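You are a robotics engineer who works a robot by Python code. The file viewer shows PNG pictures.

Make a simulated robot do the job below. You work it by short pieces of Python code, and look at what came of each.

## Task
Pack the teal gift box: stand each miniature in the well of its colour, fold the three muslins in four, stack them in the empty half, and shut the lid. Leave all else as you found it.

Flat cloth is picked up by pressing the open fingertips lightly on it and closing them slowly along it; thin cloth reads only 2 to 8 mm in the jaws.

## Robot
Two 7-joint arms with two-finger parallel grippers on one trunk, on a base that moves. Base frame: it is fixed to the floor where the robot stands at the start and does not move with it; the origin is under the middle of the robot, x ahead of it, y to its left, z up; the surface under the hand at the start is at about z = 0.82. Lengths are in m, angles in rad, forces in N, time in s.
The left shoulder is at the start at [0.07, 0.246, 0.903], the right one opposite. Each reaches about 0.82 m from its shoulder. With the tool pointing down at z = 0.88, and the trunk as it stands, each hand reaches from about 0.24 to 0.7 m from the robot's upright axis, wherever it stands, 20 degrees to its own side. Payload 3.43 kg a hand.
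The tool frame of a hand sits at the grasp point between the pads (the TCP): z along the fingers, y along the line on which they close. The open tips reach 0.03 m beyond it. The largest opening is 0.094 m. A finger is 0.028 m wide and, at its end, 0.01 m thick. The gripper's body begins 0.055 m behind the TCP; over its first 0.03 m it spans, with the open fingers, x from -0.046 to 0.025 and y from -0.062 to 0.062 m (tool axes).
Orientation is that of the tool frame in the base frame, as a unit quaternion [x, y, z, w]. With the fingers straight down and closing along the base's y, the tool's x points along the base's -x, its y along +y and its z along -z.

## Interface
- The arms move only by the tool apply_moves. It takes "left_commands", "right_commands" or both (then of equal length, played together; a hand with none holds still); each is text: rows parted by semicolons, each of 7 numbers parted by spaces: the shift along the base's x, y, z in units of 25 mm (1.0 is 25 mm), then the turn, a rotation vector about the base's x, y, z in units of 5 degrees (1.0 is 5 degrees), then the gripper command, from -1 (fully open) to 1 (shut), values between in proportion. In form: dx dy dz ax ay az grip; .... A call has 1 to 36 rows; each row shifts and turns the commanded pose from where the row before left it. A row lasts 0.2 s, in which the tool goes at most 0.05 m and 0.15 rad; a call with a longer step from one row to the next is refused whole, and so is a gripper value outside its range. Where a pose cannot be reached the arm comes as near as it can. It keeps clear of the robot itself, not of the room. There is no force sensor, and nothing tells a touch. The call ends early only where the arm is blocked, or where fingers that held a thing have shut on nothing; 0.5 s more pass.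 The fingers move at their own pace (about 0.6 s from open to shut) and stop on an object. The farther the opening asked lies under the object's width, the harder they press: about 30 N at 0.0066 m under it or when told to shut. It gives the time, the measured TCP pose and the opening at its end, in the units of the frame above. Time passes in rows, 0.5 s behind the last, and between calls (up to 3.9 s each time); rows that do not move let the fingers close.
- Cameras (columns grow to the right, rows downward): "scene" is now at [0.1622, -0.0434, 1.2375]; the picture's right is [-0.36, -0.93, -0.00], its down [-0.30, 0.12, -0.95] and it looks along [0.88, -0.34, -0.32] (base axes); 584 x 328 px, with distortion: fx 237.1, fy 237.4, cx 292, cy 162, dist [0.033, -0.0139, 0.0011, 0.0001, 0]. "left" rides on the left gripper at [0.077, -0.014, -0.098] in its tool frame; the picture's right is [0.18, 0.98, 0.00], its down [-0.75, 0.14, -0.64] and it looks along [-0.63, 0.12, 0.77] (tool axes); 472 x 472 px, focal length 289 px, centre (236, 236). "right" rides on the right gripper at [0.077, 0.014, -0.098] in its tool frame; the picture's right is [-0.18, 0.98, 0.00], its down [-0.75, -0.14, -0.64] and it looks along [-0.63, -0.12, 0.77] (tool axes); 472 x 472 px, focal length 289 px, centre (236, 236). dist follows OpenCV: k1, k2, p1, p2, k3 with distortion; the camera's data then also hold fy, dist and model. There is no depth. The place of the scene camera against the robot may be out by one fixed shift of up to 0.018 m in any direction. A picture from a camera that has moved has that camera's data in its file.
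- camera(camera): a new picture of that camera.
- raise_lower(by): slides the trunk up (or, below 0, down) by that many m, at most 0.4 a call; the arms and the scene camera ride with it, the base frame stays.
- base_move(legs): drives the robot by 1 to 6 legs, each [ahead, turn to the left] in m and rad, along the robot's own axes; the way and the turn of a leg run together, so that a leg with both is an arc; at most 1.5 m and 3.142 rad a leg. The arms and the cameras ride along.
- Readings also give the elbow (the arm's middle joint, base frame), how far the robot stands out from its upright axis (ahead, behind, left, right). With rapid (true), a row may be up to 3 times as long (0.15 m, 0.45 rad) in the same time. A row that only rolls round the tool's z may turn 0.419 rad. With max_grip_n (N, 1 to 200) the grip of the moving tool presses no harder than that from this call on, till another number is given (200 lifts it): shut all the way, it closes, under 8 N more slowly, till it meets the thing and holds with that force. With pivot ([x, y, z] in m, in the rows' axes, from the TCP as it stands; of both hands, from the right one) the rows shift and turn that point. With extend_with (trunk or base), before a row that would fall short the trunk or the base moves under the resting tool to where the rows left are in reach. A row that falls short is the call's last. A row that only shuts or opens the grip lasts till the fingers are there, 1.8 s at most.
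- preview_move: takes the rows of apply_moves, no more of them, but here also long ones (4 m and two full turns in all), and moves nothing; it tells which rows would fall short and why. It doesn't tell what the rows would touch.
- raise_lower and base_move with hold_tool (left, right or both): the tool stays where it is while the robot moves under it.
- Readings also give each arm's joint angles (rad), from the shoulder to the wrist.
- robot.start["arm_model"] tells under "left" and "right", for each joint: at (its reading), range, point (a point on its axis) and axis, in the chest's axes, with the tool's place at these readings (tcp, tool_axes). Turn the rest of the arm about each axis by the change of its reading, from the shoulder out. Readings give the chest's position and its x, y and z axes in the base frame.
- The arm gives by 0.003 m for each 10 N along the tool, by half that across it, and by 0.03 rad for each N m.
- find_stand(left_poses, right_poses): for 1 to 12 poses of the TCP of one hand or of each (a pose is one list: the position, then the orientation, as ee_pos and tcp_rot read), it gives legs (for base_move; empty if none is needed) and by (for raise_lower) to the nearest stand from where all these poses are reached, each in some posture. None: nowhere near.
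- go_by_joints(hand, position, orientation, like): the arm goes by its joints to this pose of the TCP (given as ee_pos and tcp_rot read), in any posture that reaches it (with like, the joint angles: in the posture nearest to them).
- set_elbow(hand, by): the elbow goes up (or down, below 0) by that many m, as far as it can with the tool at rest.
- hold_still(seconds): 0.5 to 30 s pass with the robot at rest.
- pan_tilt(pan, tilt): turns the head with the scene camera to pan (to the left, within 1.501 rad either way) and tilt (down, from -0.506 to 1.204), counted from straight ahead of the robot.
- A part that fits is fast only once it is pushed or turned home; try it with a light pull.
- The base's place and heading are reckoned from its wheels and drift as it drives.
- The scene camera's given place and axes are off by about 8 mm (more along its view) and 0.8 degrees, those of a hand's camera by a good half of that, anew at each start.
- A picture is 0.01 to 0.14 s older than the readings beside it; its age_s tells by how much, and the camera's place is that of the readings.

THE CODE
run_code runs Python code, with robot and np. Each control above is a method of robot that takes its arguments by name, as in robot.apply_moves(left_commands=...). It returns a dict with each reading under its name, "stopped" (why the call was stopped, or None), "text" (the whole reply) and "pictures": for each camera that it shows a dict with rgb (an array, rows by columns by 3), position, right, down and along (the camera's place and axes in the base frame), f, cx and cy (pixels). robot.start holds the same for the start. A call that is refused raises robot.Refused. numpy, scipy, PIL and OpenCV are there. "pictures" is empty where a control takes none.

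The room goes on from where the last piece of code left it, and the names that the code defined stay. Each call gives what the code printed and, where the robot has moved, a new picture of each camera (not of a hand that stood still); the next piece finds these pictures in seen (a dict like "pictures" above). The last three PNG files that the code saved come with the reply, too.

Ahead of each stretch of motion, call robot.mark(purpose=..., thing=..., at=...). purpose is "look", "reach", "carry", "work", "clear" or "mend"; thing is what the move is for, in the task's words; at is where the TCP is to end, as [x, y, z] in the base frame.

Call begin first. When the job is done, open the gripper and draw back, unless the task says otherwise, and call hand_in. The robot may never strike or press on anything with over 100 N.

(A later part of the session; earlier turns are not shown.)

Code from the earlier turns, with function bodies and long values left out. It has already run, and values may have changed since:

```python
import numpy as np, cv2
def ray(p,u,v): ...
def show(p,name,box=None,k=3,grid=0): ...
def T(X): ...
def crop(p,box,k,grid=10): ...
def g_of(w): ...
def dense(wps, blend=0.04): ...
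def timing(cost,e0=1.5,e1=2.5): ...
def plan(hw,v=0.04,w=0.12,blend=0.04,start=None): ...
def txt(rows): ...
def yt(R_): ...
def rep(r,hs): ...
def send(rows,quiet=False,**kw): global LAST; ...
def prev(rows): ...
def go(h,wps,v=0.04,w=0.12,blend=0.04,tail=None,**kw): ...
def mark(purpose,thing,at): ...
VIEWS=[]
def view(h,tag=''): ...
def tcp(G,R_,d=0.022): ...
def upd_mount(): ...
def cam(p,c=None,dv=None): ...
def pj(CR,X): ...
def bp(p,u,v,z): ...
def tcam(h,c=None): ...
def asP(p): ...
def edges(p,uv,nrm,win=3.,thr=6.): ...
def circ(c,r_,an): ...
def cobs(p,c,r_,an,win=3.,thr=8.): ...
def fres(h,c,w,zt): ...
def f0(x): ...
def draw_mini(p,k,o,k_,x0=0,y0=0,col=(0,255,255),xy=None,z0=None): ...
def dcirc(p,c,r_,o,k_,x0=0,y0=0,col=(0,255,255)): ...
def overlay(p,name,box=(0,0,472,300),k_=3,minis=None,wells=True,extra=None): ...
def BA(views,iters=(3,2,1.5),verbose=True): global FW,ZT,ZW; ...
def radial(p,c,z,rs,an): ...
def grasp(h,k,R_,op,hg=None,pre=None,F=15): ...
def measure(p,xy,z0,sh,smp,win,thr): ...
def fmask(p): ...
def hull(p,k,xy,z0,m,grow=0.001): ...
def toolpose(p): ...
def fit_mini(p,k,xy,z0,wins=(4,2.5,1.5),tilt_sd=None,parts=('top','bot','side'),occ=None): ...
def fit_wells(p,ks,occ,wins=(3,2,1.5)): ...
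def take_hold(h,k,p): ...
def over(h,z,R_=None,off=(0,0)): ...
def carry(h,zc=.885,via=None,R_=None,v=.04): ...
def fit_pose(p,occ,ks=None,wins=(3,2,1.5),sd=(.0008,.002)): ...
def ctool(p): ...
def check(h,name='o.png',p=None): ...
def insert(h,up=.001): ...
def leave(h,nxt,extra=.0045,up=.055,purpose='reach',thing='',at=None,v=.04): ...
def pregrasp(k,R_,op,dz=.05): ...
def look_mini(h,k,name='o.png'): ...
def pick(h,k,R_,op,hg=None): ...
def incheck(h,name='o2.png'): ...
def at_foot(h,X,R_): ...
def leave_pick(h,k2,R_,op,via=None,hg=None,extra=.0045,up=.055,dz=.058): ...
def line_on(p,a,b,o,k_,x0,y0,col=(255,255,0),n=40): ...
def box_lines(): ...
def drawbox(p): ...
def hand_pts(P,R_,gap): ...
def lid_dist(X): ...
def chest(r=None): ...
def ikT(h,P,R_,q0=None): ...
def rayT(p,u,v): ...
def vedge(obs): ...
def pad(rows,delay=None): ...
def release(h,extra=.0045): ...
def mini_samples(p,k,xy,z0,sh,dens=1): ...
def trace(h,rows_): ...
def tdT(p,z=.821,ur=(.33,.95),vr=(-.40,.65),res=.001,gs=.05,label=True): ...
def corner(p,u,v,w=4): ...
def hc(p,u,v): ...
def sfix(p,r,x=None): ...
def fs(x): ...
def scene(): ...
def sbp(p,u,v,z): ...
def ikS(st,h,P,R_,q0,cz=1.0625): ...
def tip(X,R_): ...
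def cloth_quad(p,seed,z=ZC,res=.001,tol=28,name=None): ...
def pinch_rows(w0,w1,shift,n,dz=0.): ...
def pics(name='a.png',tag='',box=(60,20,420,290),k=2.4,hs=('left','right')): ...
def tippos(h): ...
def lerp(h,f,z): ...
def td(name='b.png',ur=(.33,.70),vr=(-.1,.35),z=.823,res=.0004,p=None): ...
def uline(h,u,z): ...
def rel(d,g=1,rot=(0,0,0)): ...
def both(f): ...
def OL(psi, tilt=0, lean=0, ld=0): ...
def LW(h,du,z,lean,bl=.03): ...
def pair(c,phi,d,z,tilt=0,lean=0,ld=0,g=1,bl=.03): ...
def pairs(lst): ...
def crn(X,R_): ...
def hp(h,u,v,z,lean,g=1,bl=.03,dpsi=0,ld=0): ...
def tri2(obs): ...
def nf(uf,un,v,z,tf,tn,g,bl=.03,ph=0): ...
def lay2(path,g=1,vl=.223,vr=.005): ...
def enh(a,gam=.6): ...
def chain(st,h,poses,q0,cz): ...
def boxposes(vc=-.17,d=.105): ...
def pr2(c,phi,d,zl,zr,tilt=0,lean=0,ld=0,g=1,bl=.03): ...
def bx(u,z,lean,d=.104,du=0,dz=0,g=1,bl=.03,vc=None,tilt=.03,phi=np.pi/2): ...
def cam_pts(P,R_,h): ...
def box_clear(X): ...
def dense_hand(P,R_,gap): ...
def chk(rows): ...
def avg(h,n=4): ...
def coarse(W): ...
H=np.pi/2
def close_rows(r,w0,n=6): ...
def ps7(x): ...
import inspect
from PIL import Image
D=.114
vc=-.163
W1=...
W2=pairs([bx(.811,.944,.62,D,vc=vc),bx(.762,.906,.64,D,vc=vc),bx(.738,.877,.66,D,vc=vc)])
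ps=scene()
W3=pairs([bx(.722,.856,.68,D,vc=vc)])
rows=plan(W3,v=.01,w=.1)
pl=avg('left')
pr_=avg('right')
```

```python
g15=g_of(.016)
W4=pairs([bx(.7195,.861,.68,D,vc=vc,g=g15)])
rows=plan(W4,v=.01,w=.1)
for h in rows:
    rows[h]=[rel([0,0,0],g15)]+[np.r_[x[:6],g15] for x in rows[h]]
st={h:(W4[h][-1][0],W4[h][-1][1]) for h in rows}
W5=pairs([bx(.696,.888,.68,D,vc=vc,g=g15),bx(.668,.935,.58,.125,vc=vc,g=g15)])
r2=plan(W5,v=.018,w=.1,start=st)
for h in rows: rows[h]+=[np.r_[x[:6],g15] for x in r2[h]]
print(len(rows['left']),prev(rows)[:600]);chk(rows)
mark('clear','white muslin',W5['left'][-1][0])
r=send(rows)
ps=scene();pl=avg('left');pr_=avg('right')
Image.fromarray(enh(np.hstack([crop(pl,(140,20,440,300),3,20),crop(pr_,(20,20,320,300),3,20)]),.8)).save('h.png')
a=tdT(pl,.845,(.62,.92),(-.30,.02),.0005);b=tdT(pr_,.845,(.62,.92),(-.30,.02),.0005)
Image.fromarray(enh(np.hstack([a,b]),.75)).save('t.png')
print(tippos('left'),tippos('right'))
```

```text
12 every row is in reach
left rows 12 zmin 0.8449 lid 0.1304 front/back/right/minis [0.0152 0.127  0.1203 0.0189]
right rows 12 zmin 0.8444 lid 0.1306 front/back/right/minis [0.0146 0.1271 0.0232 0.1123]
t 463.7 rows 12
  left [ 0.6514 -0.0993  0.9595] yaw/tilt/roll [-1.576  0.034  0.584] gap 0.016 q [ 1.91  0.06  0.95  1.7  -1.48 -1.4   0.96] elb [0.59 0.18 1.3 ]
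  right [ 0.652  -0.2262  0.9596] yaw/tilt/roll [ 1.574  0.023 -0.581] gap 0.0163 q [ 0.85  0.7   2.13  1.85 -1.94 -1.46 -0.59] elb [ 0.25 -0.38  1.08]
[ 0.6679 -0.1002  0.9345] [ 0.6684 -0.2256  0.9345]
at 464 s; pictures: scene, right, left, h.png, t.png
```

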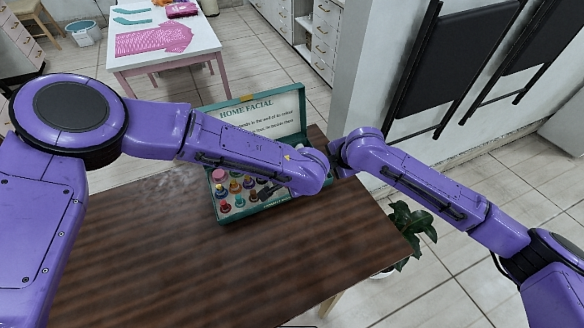

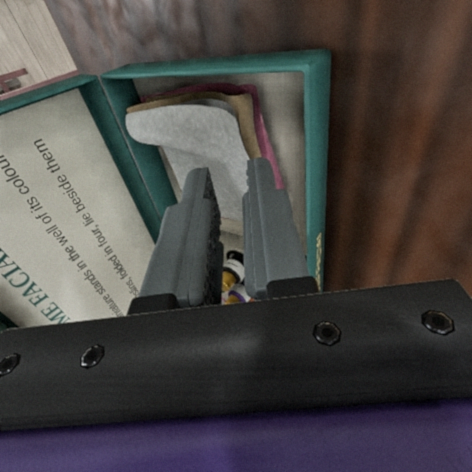

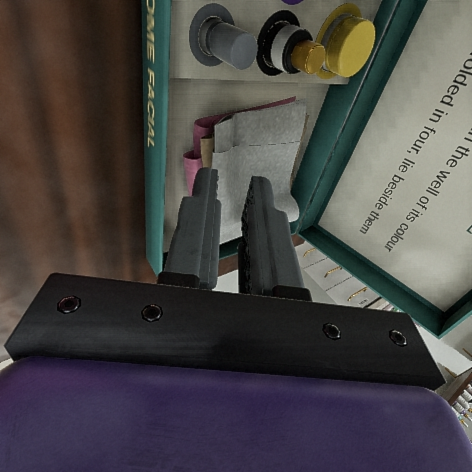

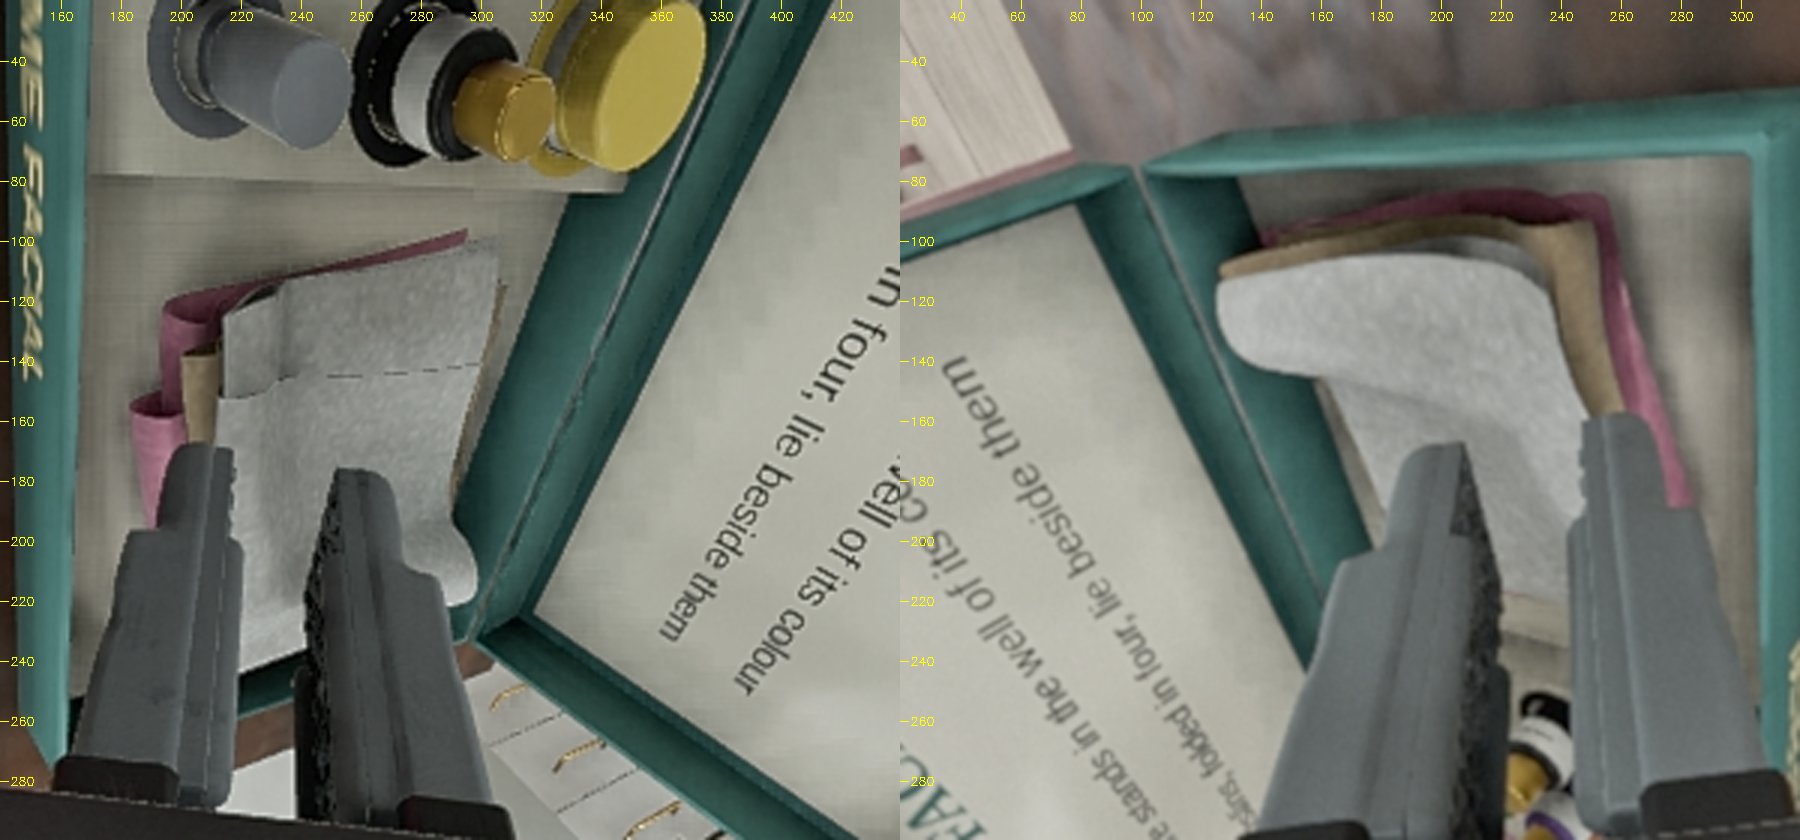

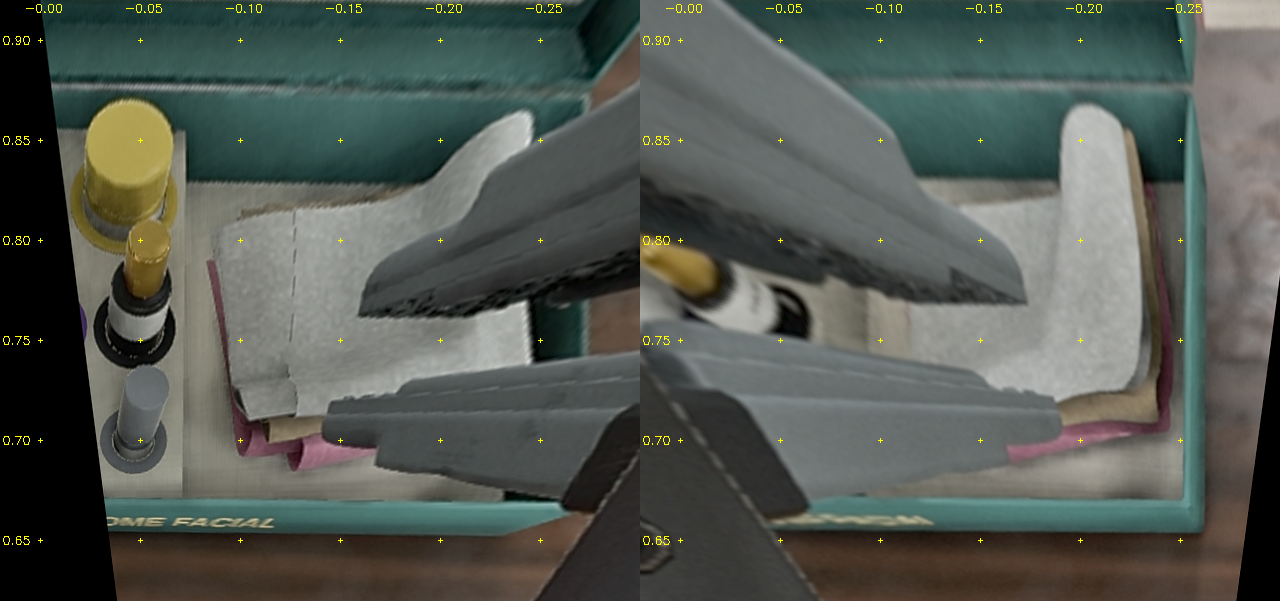

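```python
import time
S=[scene() for _ in range(6)];ps=dict(S[-1]);ps['rgb']=np.mean([s['rgb'].astype(float) for s in S],0).astype(np.uint8)
show(ps,'s.png',(170,70,320,160),8,10)
overlay(pl,'l.png',(280,180,472,400),5,minis=[],wells=False,extra=drawbox(pl))
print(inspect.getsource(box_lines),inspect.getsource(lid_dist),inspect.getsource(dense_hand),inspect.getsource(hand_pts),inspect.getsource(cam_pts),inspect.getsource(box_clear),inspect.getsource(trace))
print('white lip',tri2([(pl,(296,216)),(pr_,(128,127))]))
```

```text
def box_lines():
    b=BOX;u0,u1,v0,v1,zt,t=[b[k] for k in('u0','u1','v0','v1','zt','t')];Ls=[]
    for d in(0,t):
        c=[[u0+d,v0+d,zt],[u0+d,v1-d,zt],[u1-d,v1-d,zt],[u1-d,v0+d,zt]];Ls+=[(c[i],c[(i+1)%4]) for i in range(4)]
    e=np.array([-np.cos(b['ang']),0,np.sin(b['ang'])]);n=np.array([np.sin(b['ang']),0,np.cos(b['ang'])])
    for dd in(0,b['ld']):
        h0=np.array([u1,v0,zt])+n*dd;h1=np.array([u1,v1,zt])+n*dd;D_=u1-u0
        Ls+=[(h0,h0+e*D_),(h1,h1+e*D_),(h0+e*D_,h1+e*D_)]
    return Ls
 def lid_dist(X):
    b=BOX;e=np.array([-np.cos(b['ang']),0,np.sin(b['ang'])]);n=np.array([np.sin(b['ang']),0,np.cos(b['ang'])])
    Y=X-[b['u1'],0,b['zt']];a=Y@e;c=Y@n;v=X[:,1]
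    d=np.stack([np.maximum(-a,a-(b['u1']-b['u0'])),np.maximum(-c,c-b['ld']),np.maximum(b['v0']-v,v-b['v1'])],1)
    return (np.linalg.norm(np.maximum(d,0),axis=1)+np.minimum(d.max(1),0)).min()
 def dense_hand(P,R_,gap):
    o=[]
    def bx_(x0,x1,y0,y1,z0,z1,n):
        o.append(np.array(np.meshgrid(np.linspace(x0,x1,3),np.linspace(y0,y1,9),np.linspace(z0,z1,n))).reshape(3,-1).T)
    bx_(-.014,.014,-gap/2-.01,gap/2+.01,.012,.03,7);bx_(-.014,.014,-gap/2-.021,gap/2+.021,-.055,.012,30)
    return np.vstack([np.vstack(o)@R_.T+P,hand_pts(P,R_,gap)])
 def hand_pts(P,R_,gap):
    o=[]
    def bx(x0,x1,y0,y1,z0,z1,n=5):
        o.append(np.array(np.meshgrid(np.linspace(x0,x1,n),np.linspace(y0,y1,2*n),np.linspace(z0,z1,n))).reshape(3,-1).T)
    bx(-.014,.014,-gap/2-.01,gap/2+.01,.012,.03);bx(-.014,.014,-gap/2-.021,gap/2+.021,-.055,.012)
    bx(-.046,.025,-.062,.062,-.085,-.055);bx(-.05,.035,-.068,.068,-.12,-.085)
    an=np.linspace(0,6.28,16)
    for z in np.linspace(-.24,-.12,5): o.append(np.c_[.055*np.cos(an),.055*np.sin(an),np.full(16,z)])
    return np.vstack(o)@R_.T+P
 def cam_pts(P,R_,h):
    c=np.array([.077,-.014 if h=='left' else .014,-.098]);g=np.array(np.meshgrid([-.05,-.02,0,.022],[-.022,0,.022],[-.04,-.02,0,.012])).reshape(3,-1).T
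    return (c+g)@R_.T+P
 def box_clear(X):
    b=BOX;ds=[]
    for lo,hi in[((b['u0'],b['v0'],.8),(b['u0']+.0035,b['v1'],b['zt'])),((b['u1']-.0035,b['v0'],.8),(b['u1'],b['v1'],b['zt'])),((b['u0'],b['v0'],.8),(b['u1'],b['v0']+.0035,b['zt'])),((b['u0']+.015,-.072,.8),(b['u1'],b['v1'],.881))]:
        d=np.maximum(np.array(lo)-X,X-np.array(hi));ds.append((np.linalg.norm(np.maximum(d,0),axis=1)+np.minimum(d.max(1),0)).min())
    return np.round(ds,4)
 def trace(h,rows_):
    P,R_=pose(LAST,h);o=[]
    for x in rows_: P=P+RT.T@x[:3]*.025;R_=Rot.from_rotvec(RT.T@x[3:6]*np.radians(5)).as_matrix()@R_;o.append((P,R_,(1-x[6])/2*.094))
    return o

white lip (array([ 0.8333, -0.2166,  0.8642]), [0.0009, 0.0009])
at 464 s; pictures: s.png, l.png
```

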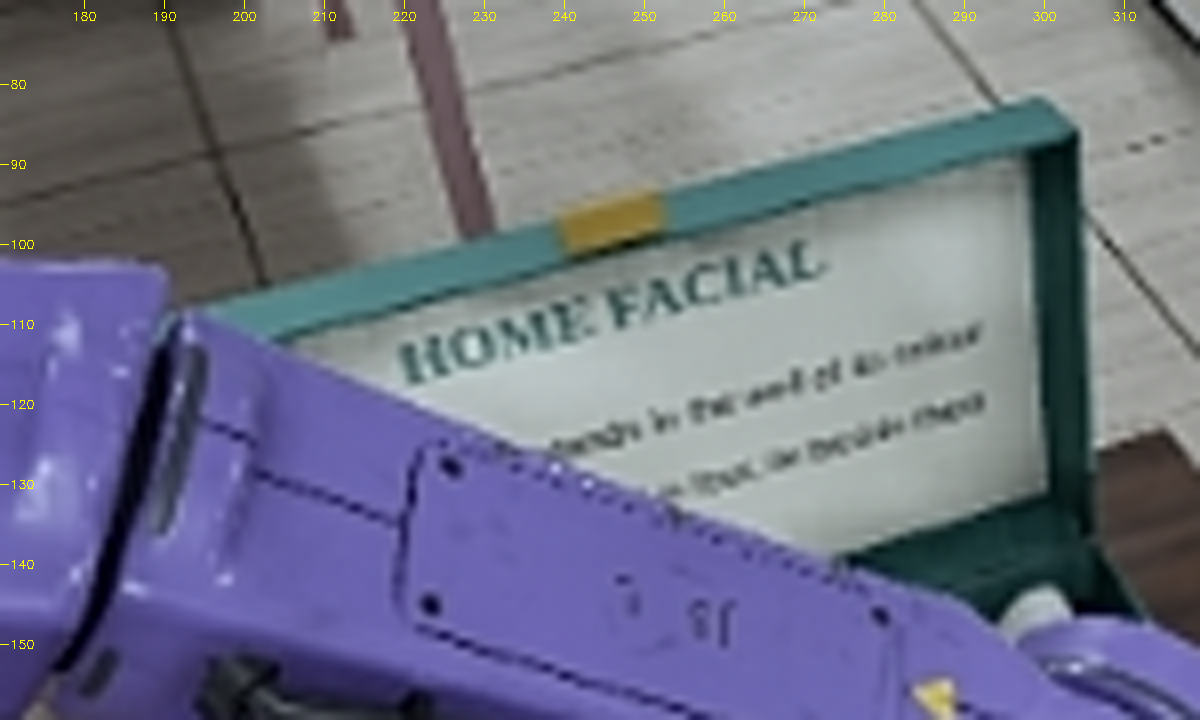

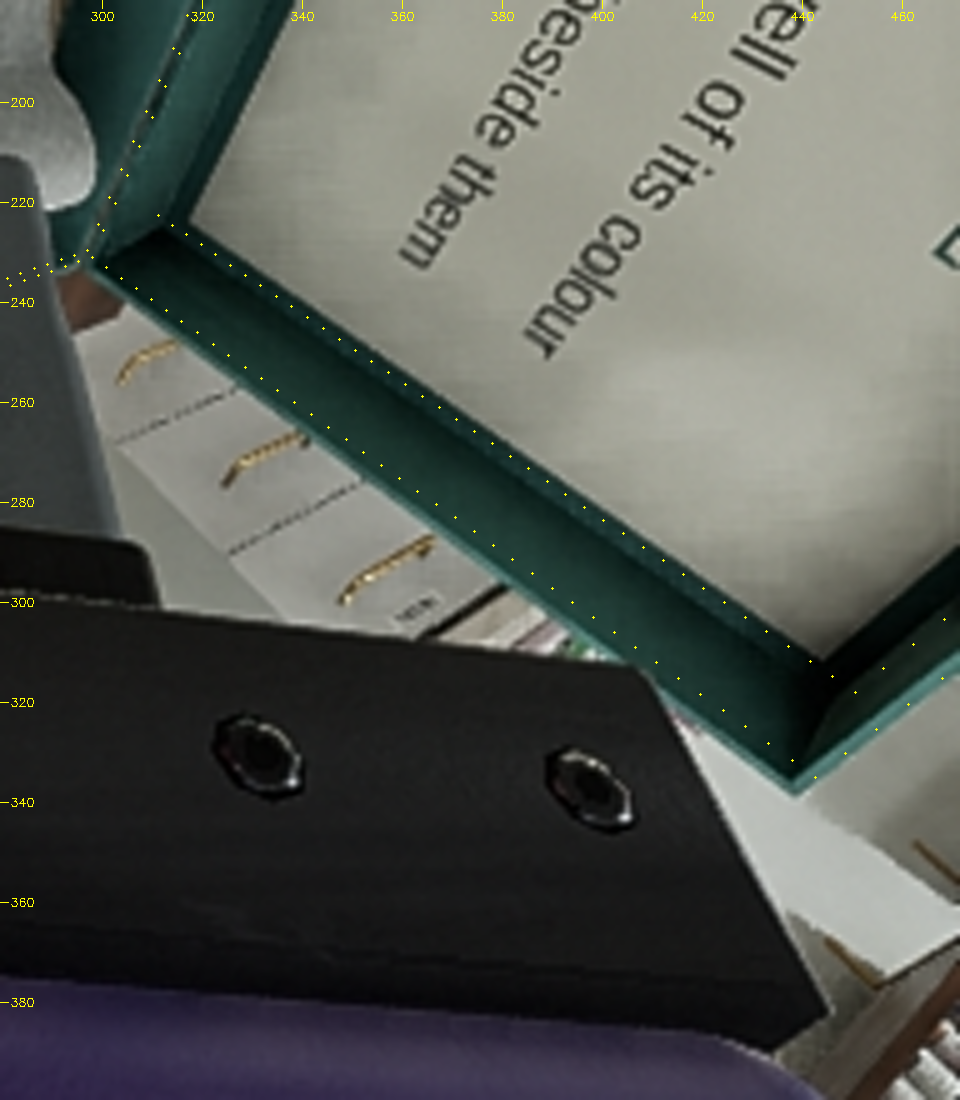

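```python
print('rim corner',tri2([(pl,(438.5,339)),(ps,(304,86))]))
for uv in[(299.5,81.5),(304,86)]:
    o,d=ray(ps['fix'],*uv);o=T(o);d=T(d);print(uv,o+d*(-.261-o[1])/d[1])
for uv in[(239.5,101.5),(252.5,98),(239,96),(251.5,93)]: print(uv,sbp(ps,*uv,1.05))
tab=np.array([[.92,-.072,1.05]]);c=[]
for i,p in enumerate(VIEWS):
    CR=cam(p);dep=((tab-CR[0])@CR[1][:,2])[0];uv=pj(CR,tab)[0]
    if dep>.03 and 0<uv[0]<472 and 0<uv[1]<310: c.append((i,p['hand'],np.round(CR[0],2),np.round(uv),round(dep,2)))
seen_=set();out=[]
for x in c:
    k=(x[1],tuple(x[2]))
    if k not in seen_: seen_.add(k);out.append(x);print(x)
ims=[]
for x in out[:12]:
    u,v=x[3].astype(int);im=np.pad(VIEWS[x[0]]['rgb'],((60,60),(60,60),(0,0)))[v:v+120,u:u+120];im=cv2.resize(im,None,fx=3,fy=3,interpolation=cv2.INTER_CUBIC);cv2.putText(im,str(x[0]),(5,20),0,.7,(255,255,0),2);ims.append(im)
while len(ims)%4: ims.append(np.zeros((360,360,3),np.uint8))
if ims: Image.fromarray(enh(np.vstack([np.hstack(ims[i:i+4]) for i in range(0,len(ims),4)]),.75)).save('t.png')
```

```text
rim corner (array([ 0.8967, -0.2617,  1.0505]), [0.0009, 0.0009])
(299.5, 81.5) [ 0.9311 -0.261   1.0475]
(304, 86) [ 0.8971 -0.261   1.0508]
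(239.5, 101.5) [ 0.905  -0.0503  1.05  ]
(252.5, 98) [ 0.9056 -0.0913  1.05  ]
(239, 96) [ 0.9324 -0.0566  1.05  ]
(251.5, 93) [ 0.9315 -0.0964  1.05  ]
(0, 'left', array([0.57, 0.12, 1.39]), array([104., 258.]), np.float64(0.48))
(1, 'right', array([ 0.46, -0.25,  1.33]), array([425., 309.]), np.float64(0.46))
(52, 'left', array([0.24, 0.2 , 0.85]), array([ 83., 265.]), np.float64(0.67))
(53, 'right', array([0.25, 0.06, 0.86]), array([230., 283.]), np.float64(0.7))
(56, 'left', array([0.32, 0.2 , 0.89]), array([ 71., 240.]), np.float64(0.59))
(57, 'right', array([0.34, 0.06, 0.9 ]), array([220., 263.]), np.float64(0.61))
(58, 'left', array([0.29, 0.2 , 0.82]), array([ 88., 192.]), np.float64(0.64))
(59, 'right', array([0.3 , 0.06, 0.83]), array([218., 215.]), np.float64(0.67))
(60, 'left', array([0.27, 0.21, 0.8 ]), array([ 90., 199.]), np.float64(0.66))
(61, 'right', array([0.29, 0.05, 0.81]), array([223., 222.]), np.float64(0.69))
(62, 'left', array([0.22, 0.22, 0.85]), array([ 84., 255.]), np.float64(0.69))
(63, 'right', array([0.23, 0.05, 0.85]), array([235., 276.]), np.float64(0.72))
at 464 s; pictures: t.png
```

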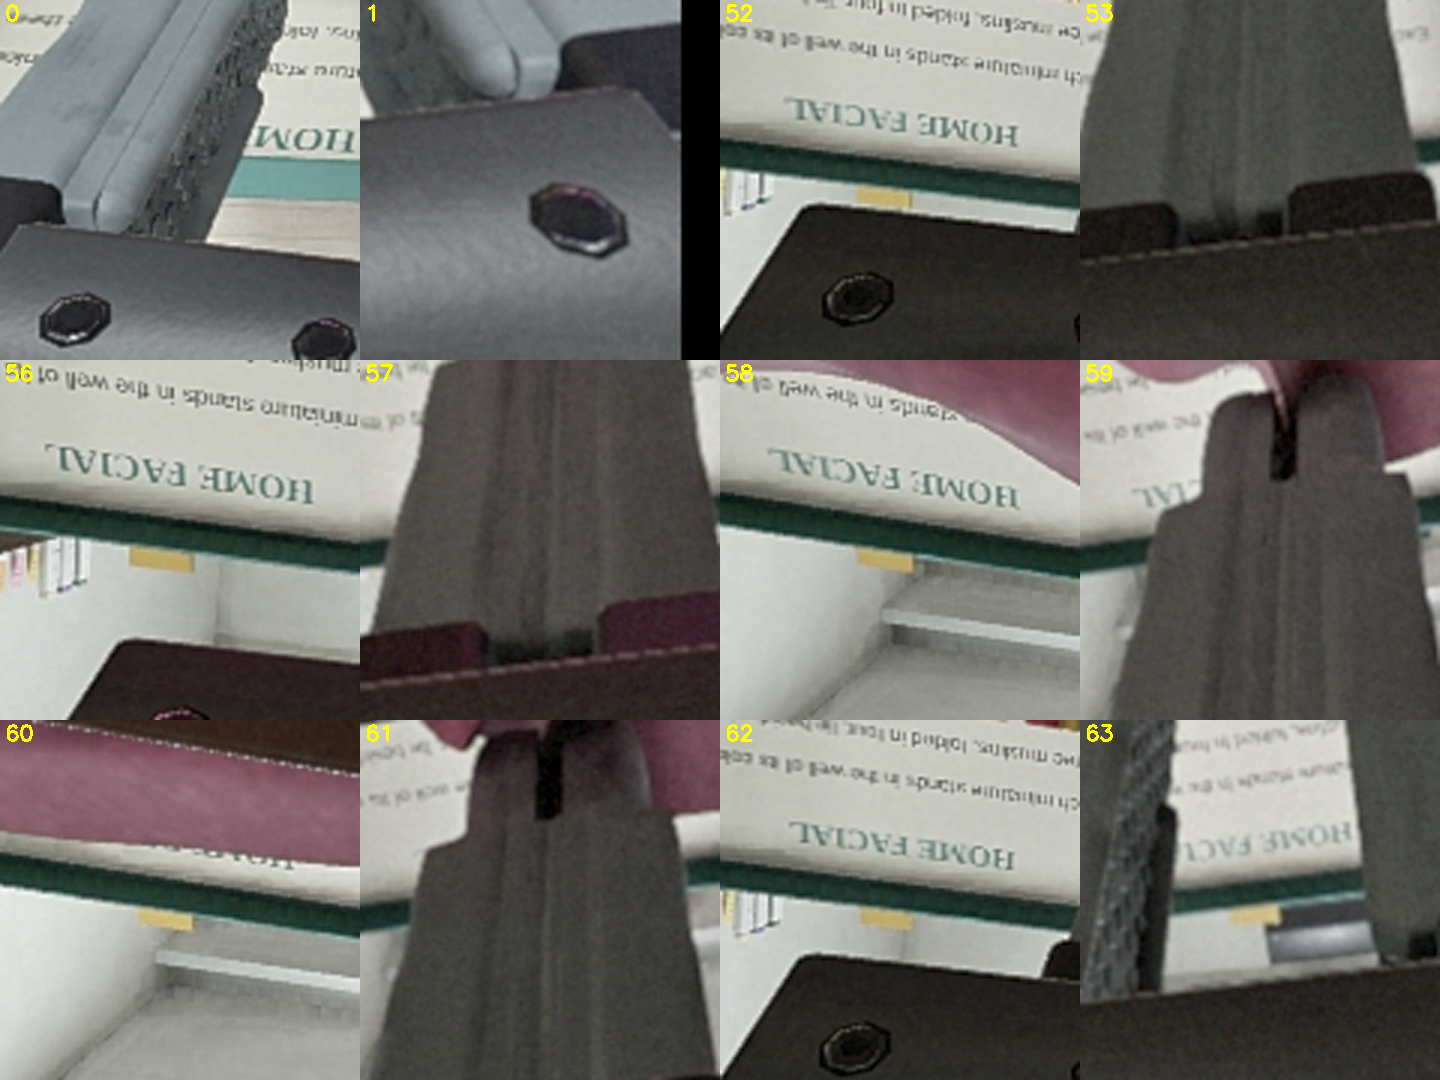

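```python
import matplotlib;matplotlib.use('Agg');import matplotlib.pyplot as plt
Hn=np.array([.866,.853]);LL=.202;TB=.02;VT=-.072
for uv in[(239.5,101.5),(252.5,98),(239,96),(251.5,93)]:
    o,d=ray(ps['fix'],*uv);o=T(o);d=T(d);e_=np.array([-np.cos(np.radians(99)),np.sin(np.radians(99))]);n_=np.array([e_[1],-e_[0]])
    t=((Hn-o[[0,2]])@n_)/(d[[0,2]]@n_);X=o+d*t;print(uv,X,(X[[0,2]]-Hn)@e_)
def lidpts(th):
    e=np.array([-np.cos(th),np.sin(th)]);n=np.array([np.sin(th),np.cos(th)])
    F=Hn+LL*e;return e,n,F,F+.034*n,F+TB*e
def lidpose(thd,w=.052,bias=0):
    th=np.radians(thd);e,n,F,O,E=lidpts(th)
    lam=np.interp(thd,[0,99],[.9,.42]);s=np.interp(thd,[0,15,57,99],[.014,.02,.04,.05])
    d=np.array([np.sin(lam),-np.cos(lam)]);y=np.array([np.cos(lam),np.sin(lam)])
    top=np.array([O-e*a for a in np.linspace(0,.1,101)]);low=np.array([E,F])
    hi=((top-E)@y)[((top-E)@d)<=s].max();lo=((low-E)@y)[((low-E)@d)<=s].min()
    yc=(hi+lo)/2+bias*(w-(hi-lo))/2
    tp=E+s*d+yc*y
    return tp,lam,w-(hi-lo),d,y
fig,ax=plt.subplots(figsize=(11,10))
for thd in[99,80,60,40,20,8,0]:
    tp,lam,sl,d,y=lidpose(thd);e,n,F,O,E=lidpts(np.radians(thd));print(thd,tp,round(lam,2),'slack',round(sl,4))
    P=np.array([E,F,O,Hn+.034*n,Hn,F]);l,=ax.plot(*P.T)
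    for sg in(-1,1):
        Q=np.array([tp+sg*.026*y,tp+sg*.036*y,tp+sg*.047*y-.085*d,tp+sg*.026*y-.085*d,tp+sg*.026*y]);ax.plot(*Q.T,color=l.get_color(),lw=.8)
ax.plot([.55,.95],[.821,.821],'k');ax.plot([.664,.664,.866,.866],[.821,.853,.853,.821],'k');ax.set_aspect(1);fig.savefig('t.png',dpi=90)
```

```text
Traceback (most recent call last):
  File "code170", line 1, in <module>
    import matplotlib;matplotlib.use('Agg');import matplotlib.pyplot as plt
    ^^^^^^^^^^^^^^^^^
ModuleNotFoundError: No module named 'matplotlib'
at 464 s; pictures: none, as the robot has not moved
```

```python
Hn=np.array([.866,.853]);LL=.202;TB=.02;VT=-.072
for uv in[(239.5,101.5),(252.5,98),(239,96),(251.5,93)]:
    o,d=ray(ps['fix'],*uv);o=T(o);d=T(d);e_=np.array([-np.cos(np.radians(99)),np.sin(np.radians(99))]);n_=np.array([e_[1],-e_[0]])
    t=((Hn-o[[0,2]])@n_)/(d[[0,2]]@n_);X=o+d*t;print(uv,X,(X[[0,2]]-Hn)@e_)
def lidpts(th):
    e=np.array([-np.cos(th),np.sin(th)]);n=np.array([np.sin(th),np.cos(th)])
    F=Hn+LL*e;return e,n,F,F+.034*n,F+TB*e
def lidpose(thd,w=.052,bias=0):
    th=np.radians(thd);e,n,F,O,E=lidpts(th)
    lam=np.interp(thd,[0,99],[.9,.42]);s=np.interp(thd,[0,15,57,99],[.014,.02,.04,.05])
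    d=np.array([np.sin(lam),-np.cos(lam)]);y=np.array([np.cos(lam),np.sin(lam)])
    top=np.array([O-e*a for a in np.linspace(0,.1,101)]);low=np.array([E,F])
    hi=((top-E)@y)[((top-E)@d)<=s].max();lo=((low-E)@y)[((low-E)@d)<=s].min()
    yc=(hi+lo)/2+bias*(w-(hi-lo))/2
    tp=E+s*d+yc*y
    return tp,lam,w-(hi-lo),d,y
im=np.full((1000,1200,3),255,np.uint8)
def pl_(P,c,t=1): cv2.polylines(im,[np.round(np.c_[(np.array(P)[:,0]-.55)*2700,(1.17-np.array(P)[:,1])*2700]).astype(np.int32)],False,c,t,cv2.LINE_AA)
cols=[(200,0,0),(0,150,0),(0,0,220),(200,120,0),(150,0,150),(0,150,150),(90,90,90)]
for thd,c in zip([99,80,60,40,20,8,0],cols):
    tp,lam,sl,d,y=lidpose(thd);e,n,F,O,E=lidpts(np.radians(thd));print(thd,tp,round(lam,2),'slack',round(sl,4))
    pl_([E,F,O,Hn+.034*n,Hn,F],c,2)
    if thd!=8:
      for sg in(-1,1): pl_([tp+sg*.026*y,tp+sg*.036*y,tp+sg*.047*y-.085*d,tp+sg*.026*y-.085*d,tp+sg*.026*y],c)
pl_([[.55,.821],[.95,.821]],(0,0,0));pl_([[.664,.821],[.664,.853],[.866,.853],[.866,.821]],(0,0,0));Image.fromarray(im).save('t.png')
```

```text
(239.5, 101.5) [ 0.898  -0.0493  1.055 ] 0.20449988434331884
(252.5, 98) [ 0.8981 -0.0896  1.0554] 0.20490658130605496
(239, 96) [ 0.9006 -0.0517  1.0717] 0.2214420622455337
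(251.5, 93) [ 0.9006 -0.0896  1.0712] 0.2209553506771794
99 [0.9242 1.028 ] 0.42 slack 0.0235
80 [0.8579 1.0366] 0.51 slack 0.0199
60 [0.7908 1.0206] 0.61 slack 0.0181
40 [0.7318 0.9843] 0.71 slack 0.0122
20 [0.6898 0.9303] 0.8 slack 0.0051
8 [0.6759 0.8921] 0.86 slack 0.0007
0 [0.6717 0.8654] 0.9 slack -0.002
at 464 s; pictures: t.png
```

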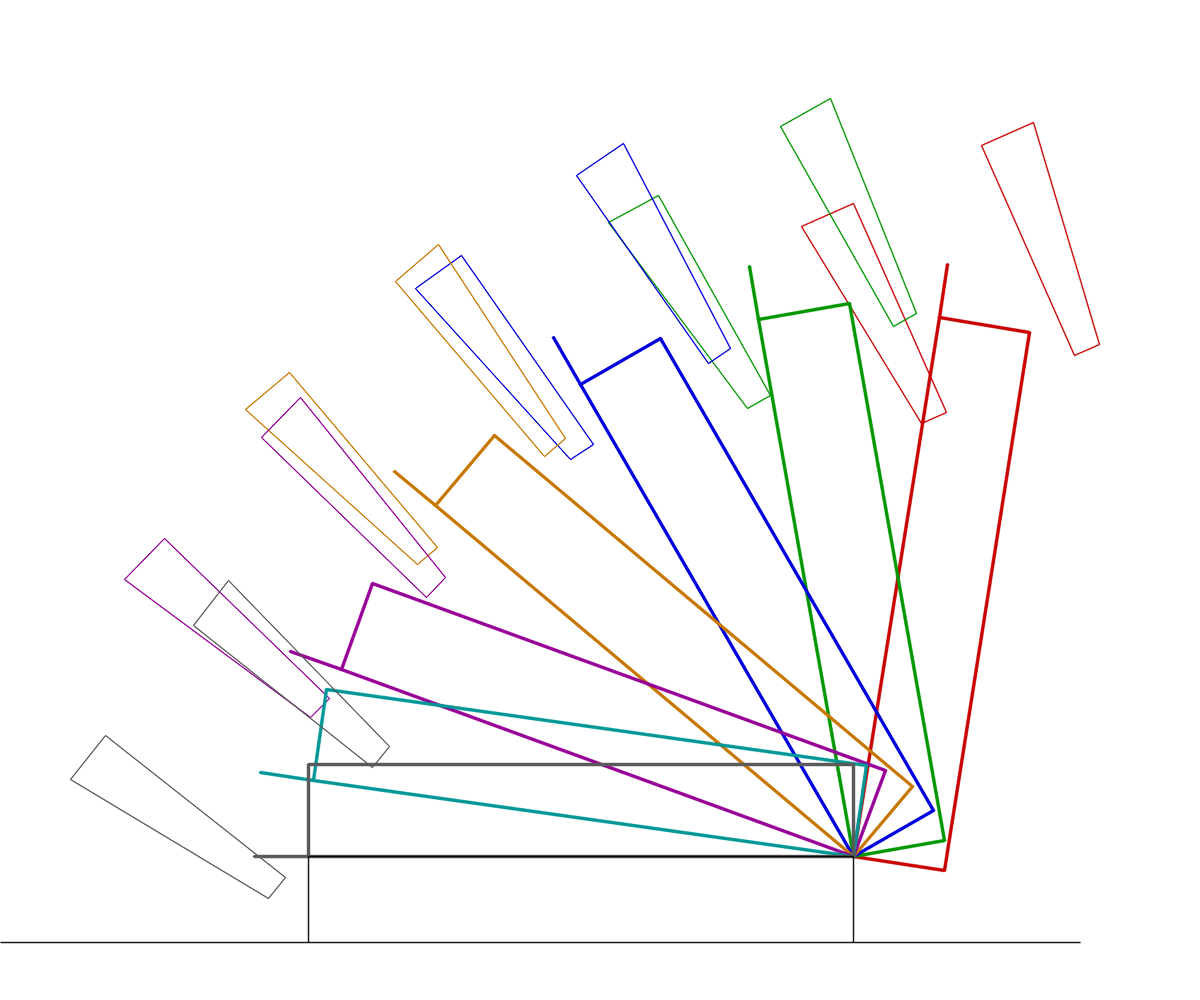

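```python
VT=-.070;WJ=.062;gJ=g_of(WJ)
def lw(thd,bias=0,back=0,bl=.02,w=WJ,dz=0):
    tp,lam,sl,d,y=lidpose(thd,w,bias);tp=tp-back*d;R_=OL(-H,0,lam,0)
    return (tip([tp[0],VT,tp[1]+dz],R_),R_,g_of(w),bl)
def lt(u,v,z,lam,g,bl=.04):
    R_=OL(-H,0,lam,0);return (tip([u,v,z],R_),R_,g,bl)
def rt(u,v,z,lam,g,bl=.04,psi=H,ld=0):
    R_=OL(psi,0,lam,ld);return (tip([u,v,z],R_),R_,g,bl)
WL=[lt(.76,-.08,1.055,.5,gJ,.08),lw(99,0,.062,.03)]
WR=[rt(.60,-.27,.975,.45,-1,.05),rt(.54,-.31,1.0,.35,-1,psi=H-.3,ld=-.3)]
arc=[lw(99)]+[lw(a) for a in(90,80,70,60,50,40,30,20,12,6,0)]
print(prev(coarse({'left':WL+arc}))[:900])
rows=plan({'left':WL,'right':WR},v=.035,w=.1)
print(prev(rows)[:500]);chk(rows)
print([np.round(x[0],3) for x in WL+arc[:1]])
```

```text
every row is in reach
every row is in reach
left rows 11 zmin 0.9213 lid 0.0338 front/back/right/minis [0.0726 0.1902 0.1626 0.0564]
right rows 11 zmin 0.9067 lid 0.1740 front/back/right/minis [0.0723 0.1904 0.0737 0.1541]
[array([ 0.746, -0.08 ,  1.081]), array([ 0.887, -0.07 ,  1.112]), array([ 0.912, -0.07 ,  1.055])]
at 464 s; pictures: scene
```

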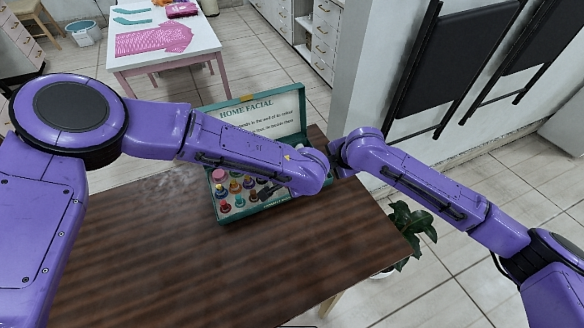

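```python
tabp=np.array([[.9006,v,z] for v in np.linspace(-.09,-.05,9) for z in np.linspace(1.05,1.072,6)])
def fingers(P,R_,g):
    o=[]
    for sg in(-1,1):
        o.append(np.array(np.meshgrid(np.linspace(-.014,.014,5),sg*(g/2+np.array([0,.005,.01])),np.linspace(-.055,.03,30))).reshape(3,-1).T)
    return np.vstack(o)@R_.T+P
from scipy.spatial.distance import cdist
print('tab clearance',min(cdist(fingers(*x),tabp).min() for x in trace('left',rows['left'])),[round(x[2],3) for x in trace('left',rows['left'])])
mark('reach','lid of the gift box',WL[-1][0])
r=send(rows)
ps=scene();pl=avg('left');pr_=avg('right')
o=crop(pl,(60,40,420,340),3,20);drawbox(pl)(o,3,60,40)
for q in pj(cam(pl),np.array([[.9006,-.05,1.072],[.9006,-.09,1.072],[.898,-.05,1.055],[.898,-.09,1.055]])): cv2.circle(o,(int((q[0]-60+.5)*3),int((q[1]-40+.5)*3)),3,(255,0,0),-1)
Image.fromarray(o).save('l.png')
show(ps,'s.png',(170,50,350,230),5)
print(tippos('left'))
```

```text
tab clearance 0.019802830199719408 [np.float64(0.062), np.float64(0.062), np.float64(0.062), np.float64(0.062), np.float64(0.062), np.float64(0.062), np.float64(0.062), np.float64(0.062), np.float64(0.062), np.float64(0.062), np.float64(0.062)]
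t 466.5 rows 11
  left [ 0.886  -0.0702  1.1119] yaw/tilt/roll [-1.568 -0.003  0.418] gap 0.0618 q [ 1.84  0.11  1.16  0.75 -1.02 -1.55 -0.07] elb [0.6  0.19 1.29]
  right [ 0.5295 -0.3073  1.0288] yaw/tilt/roll [ 1.27  -0.001 -0.351] gap 0.0938 q [ 1.02  1.11  2.13  2.14 -1.43 -1.82 -0.17] elb [ 0.17 -0.43  1.16]
[ 0.8982 -0.0701  1.0845]
at 466 s; pictures: scene, right, left, l.png, s.png
```

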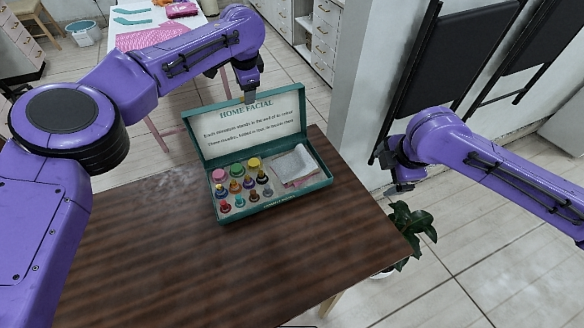

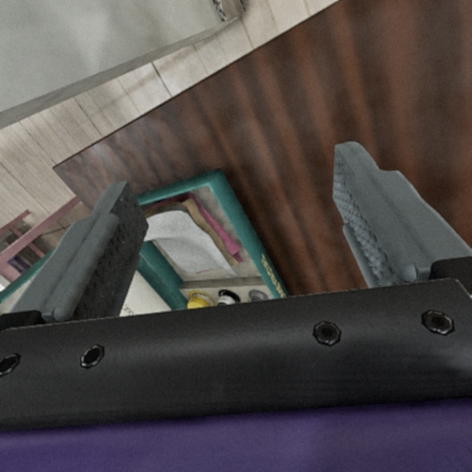

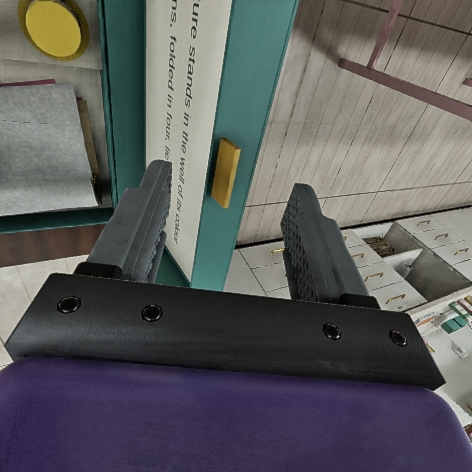

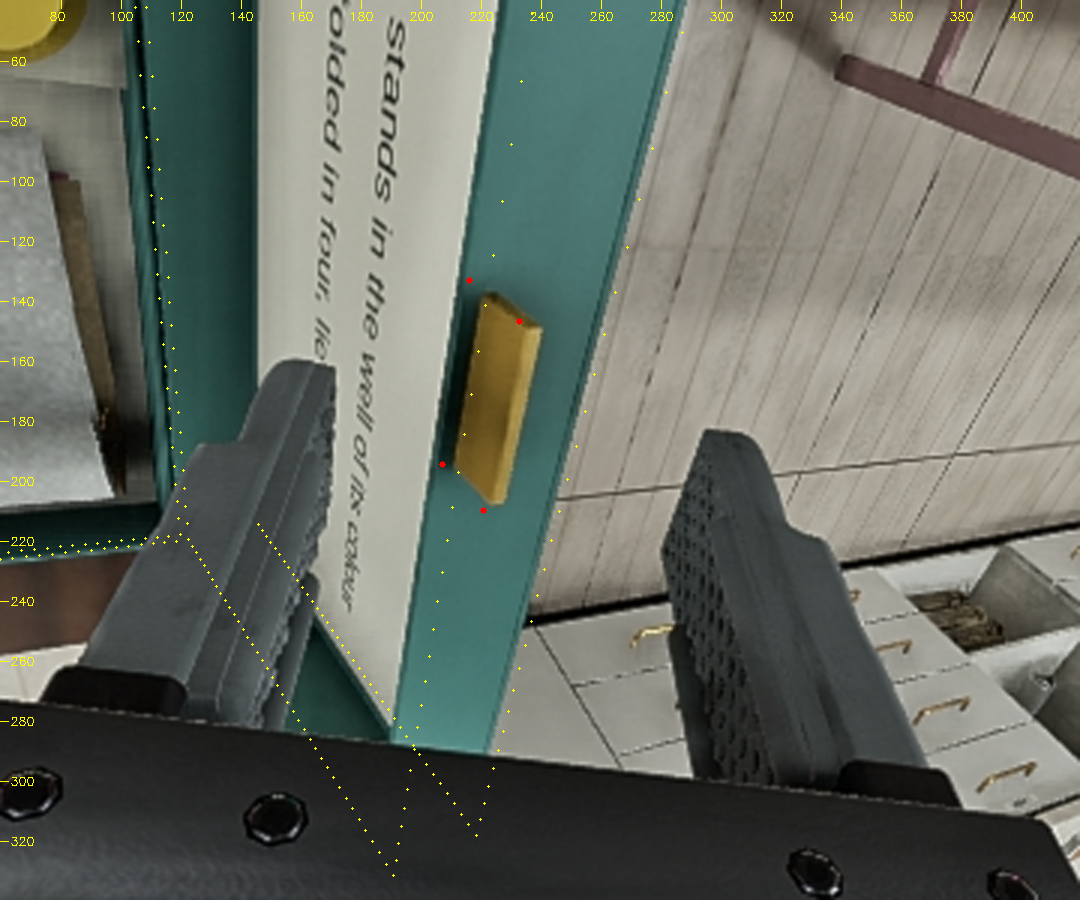

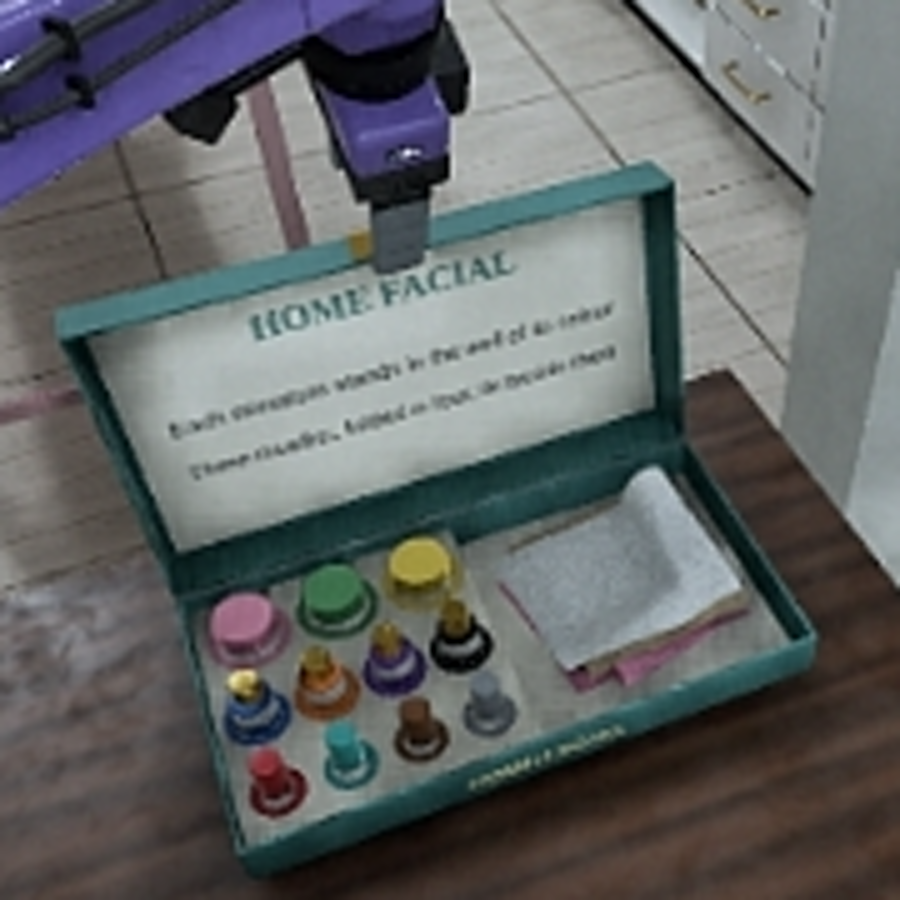

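```python
WA=[lw(99,0,0,.012)]+[lw(a,-.5) for a in(90,80,70,60,50)]
rows=plan({'left':WA},v=.018,w=.08)
print(len(rows['left']),prev(rows)[:500])
mark('work','lid of the gift box',WA[-1][0])
r=send(rows)
ps=scene();pl=avg('left');pr_=avg('right')
def lidlines(thd):
    th=np.radians(thd);e,n,F,O,E=lidpts(th);f=lambda p,v:[p[0],v,p[1]]
    return [(f(F,-.261),f(F,.118)),(f(O,-.261),f(O,.118)),(f(Hn,-.261),f(F,-.261)),(f(Hn,-.261),f(Hn,.118)),([.664,-.261,.853],[.664,.118,.853]),([.664,-.261,.853],[.866,-.261,.853])]
o=crop(pl,(0,0,472,340),3,20)
for a,b in lidlines(50): line_on(pl,a,b,o,3,0,0)
Image.fromarray(o).save('l.png')
show(ps,'s.png',(170,50,350,230),5)
print(tippos('left'))
```

```text
16 every row is in reach
t 470.1 rows 16
  left [ 0.7362 -0.0702  1.0248] yaw/tilt/roll [-1.572  0.004  0.662] gap 0.0618 q [ 2.01  0.21  0.94  1.66 -1.45 -1.4   0.75] elb [0.6  0.23 1.33]
[ 0.7546 -0.0703  1.0011]
at 470 s; pictures: scene, left, l.png, s.png
```

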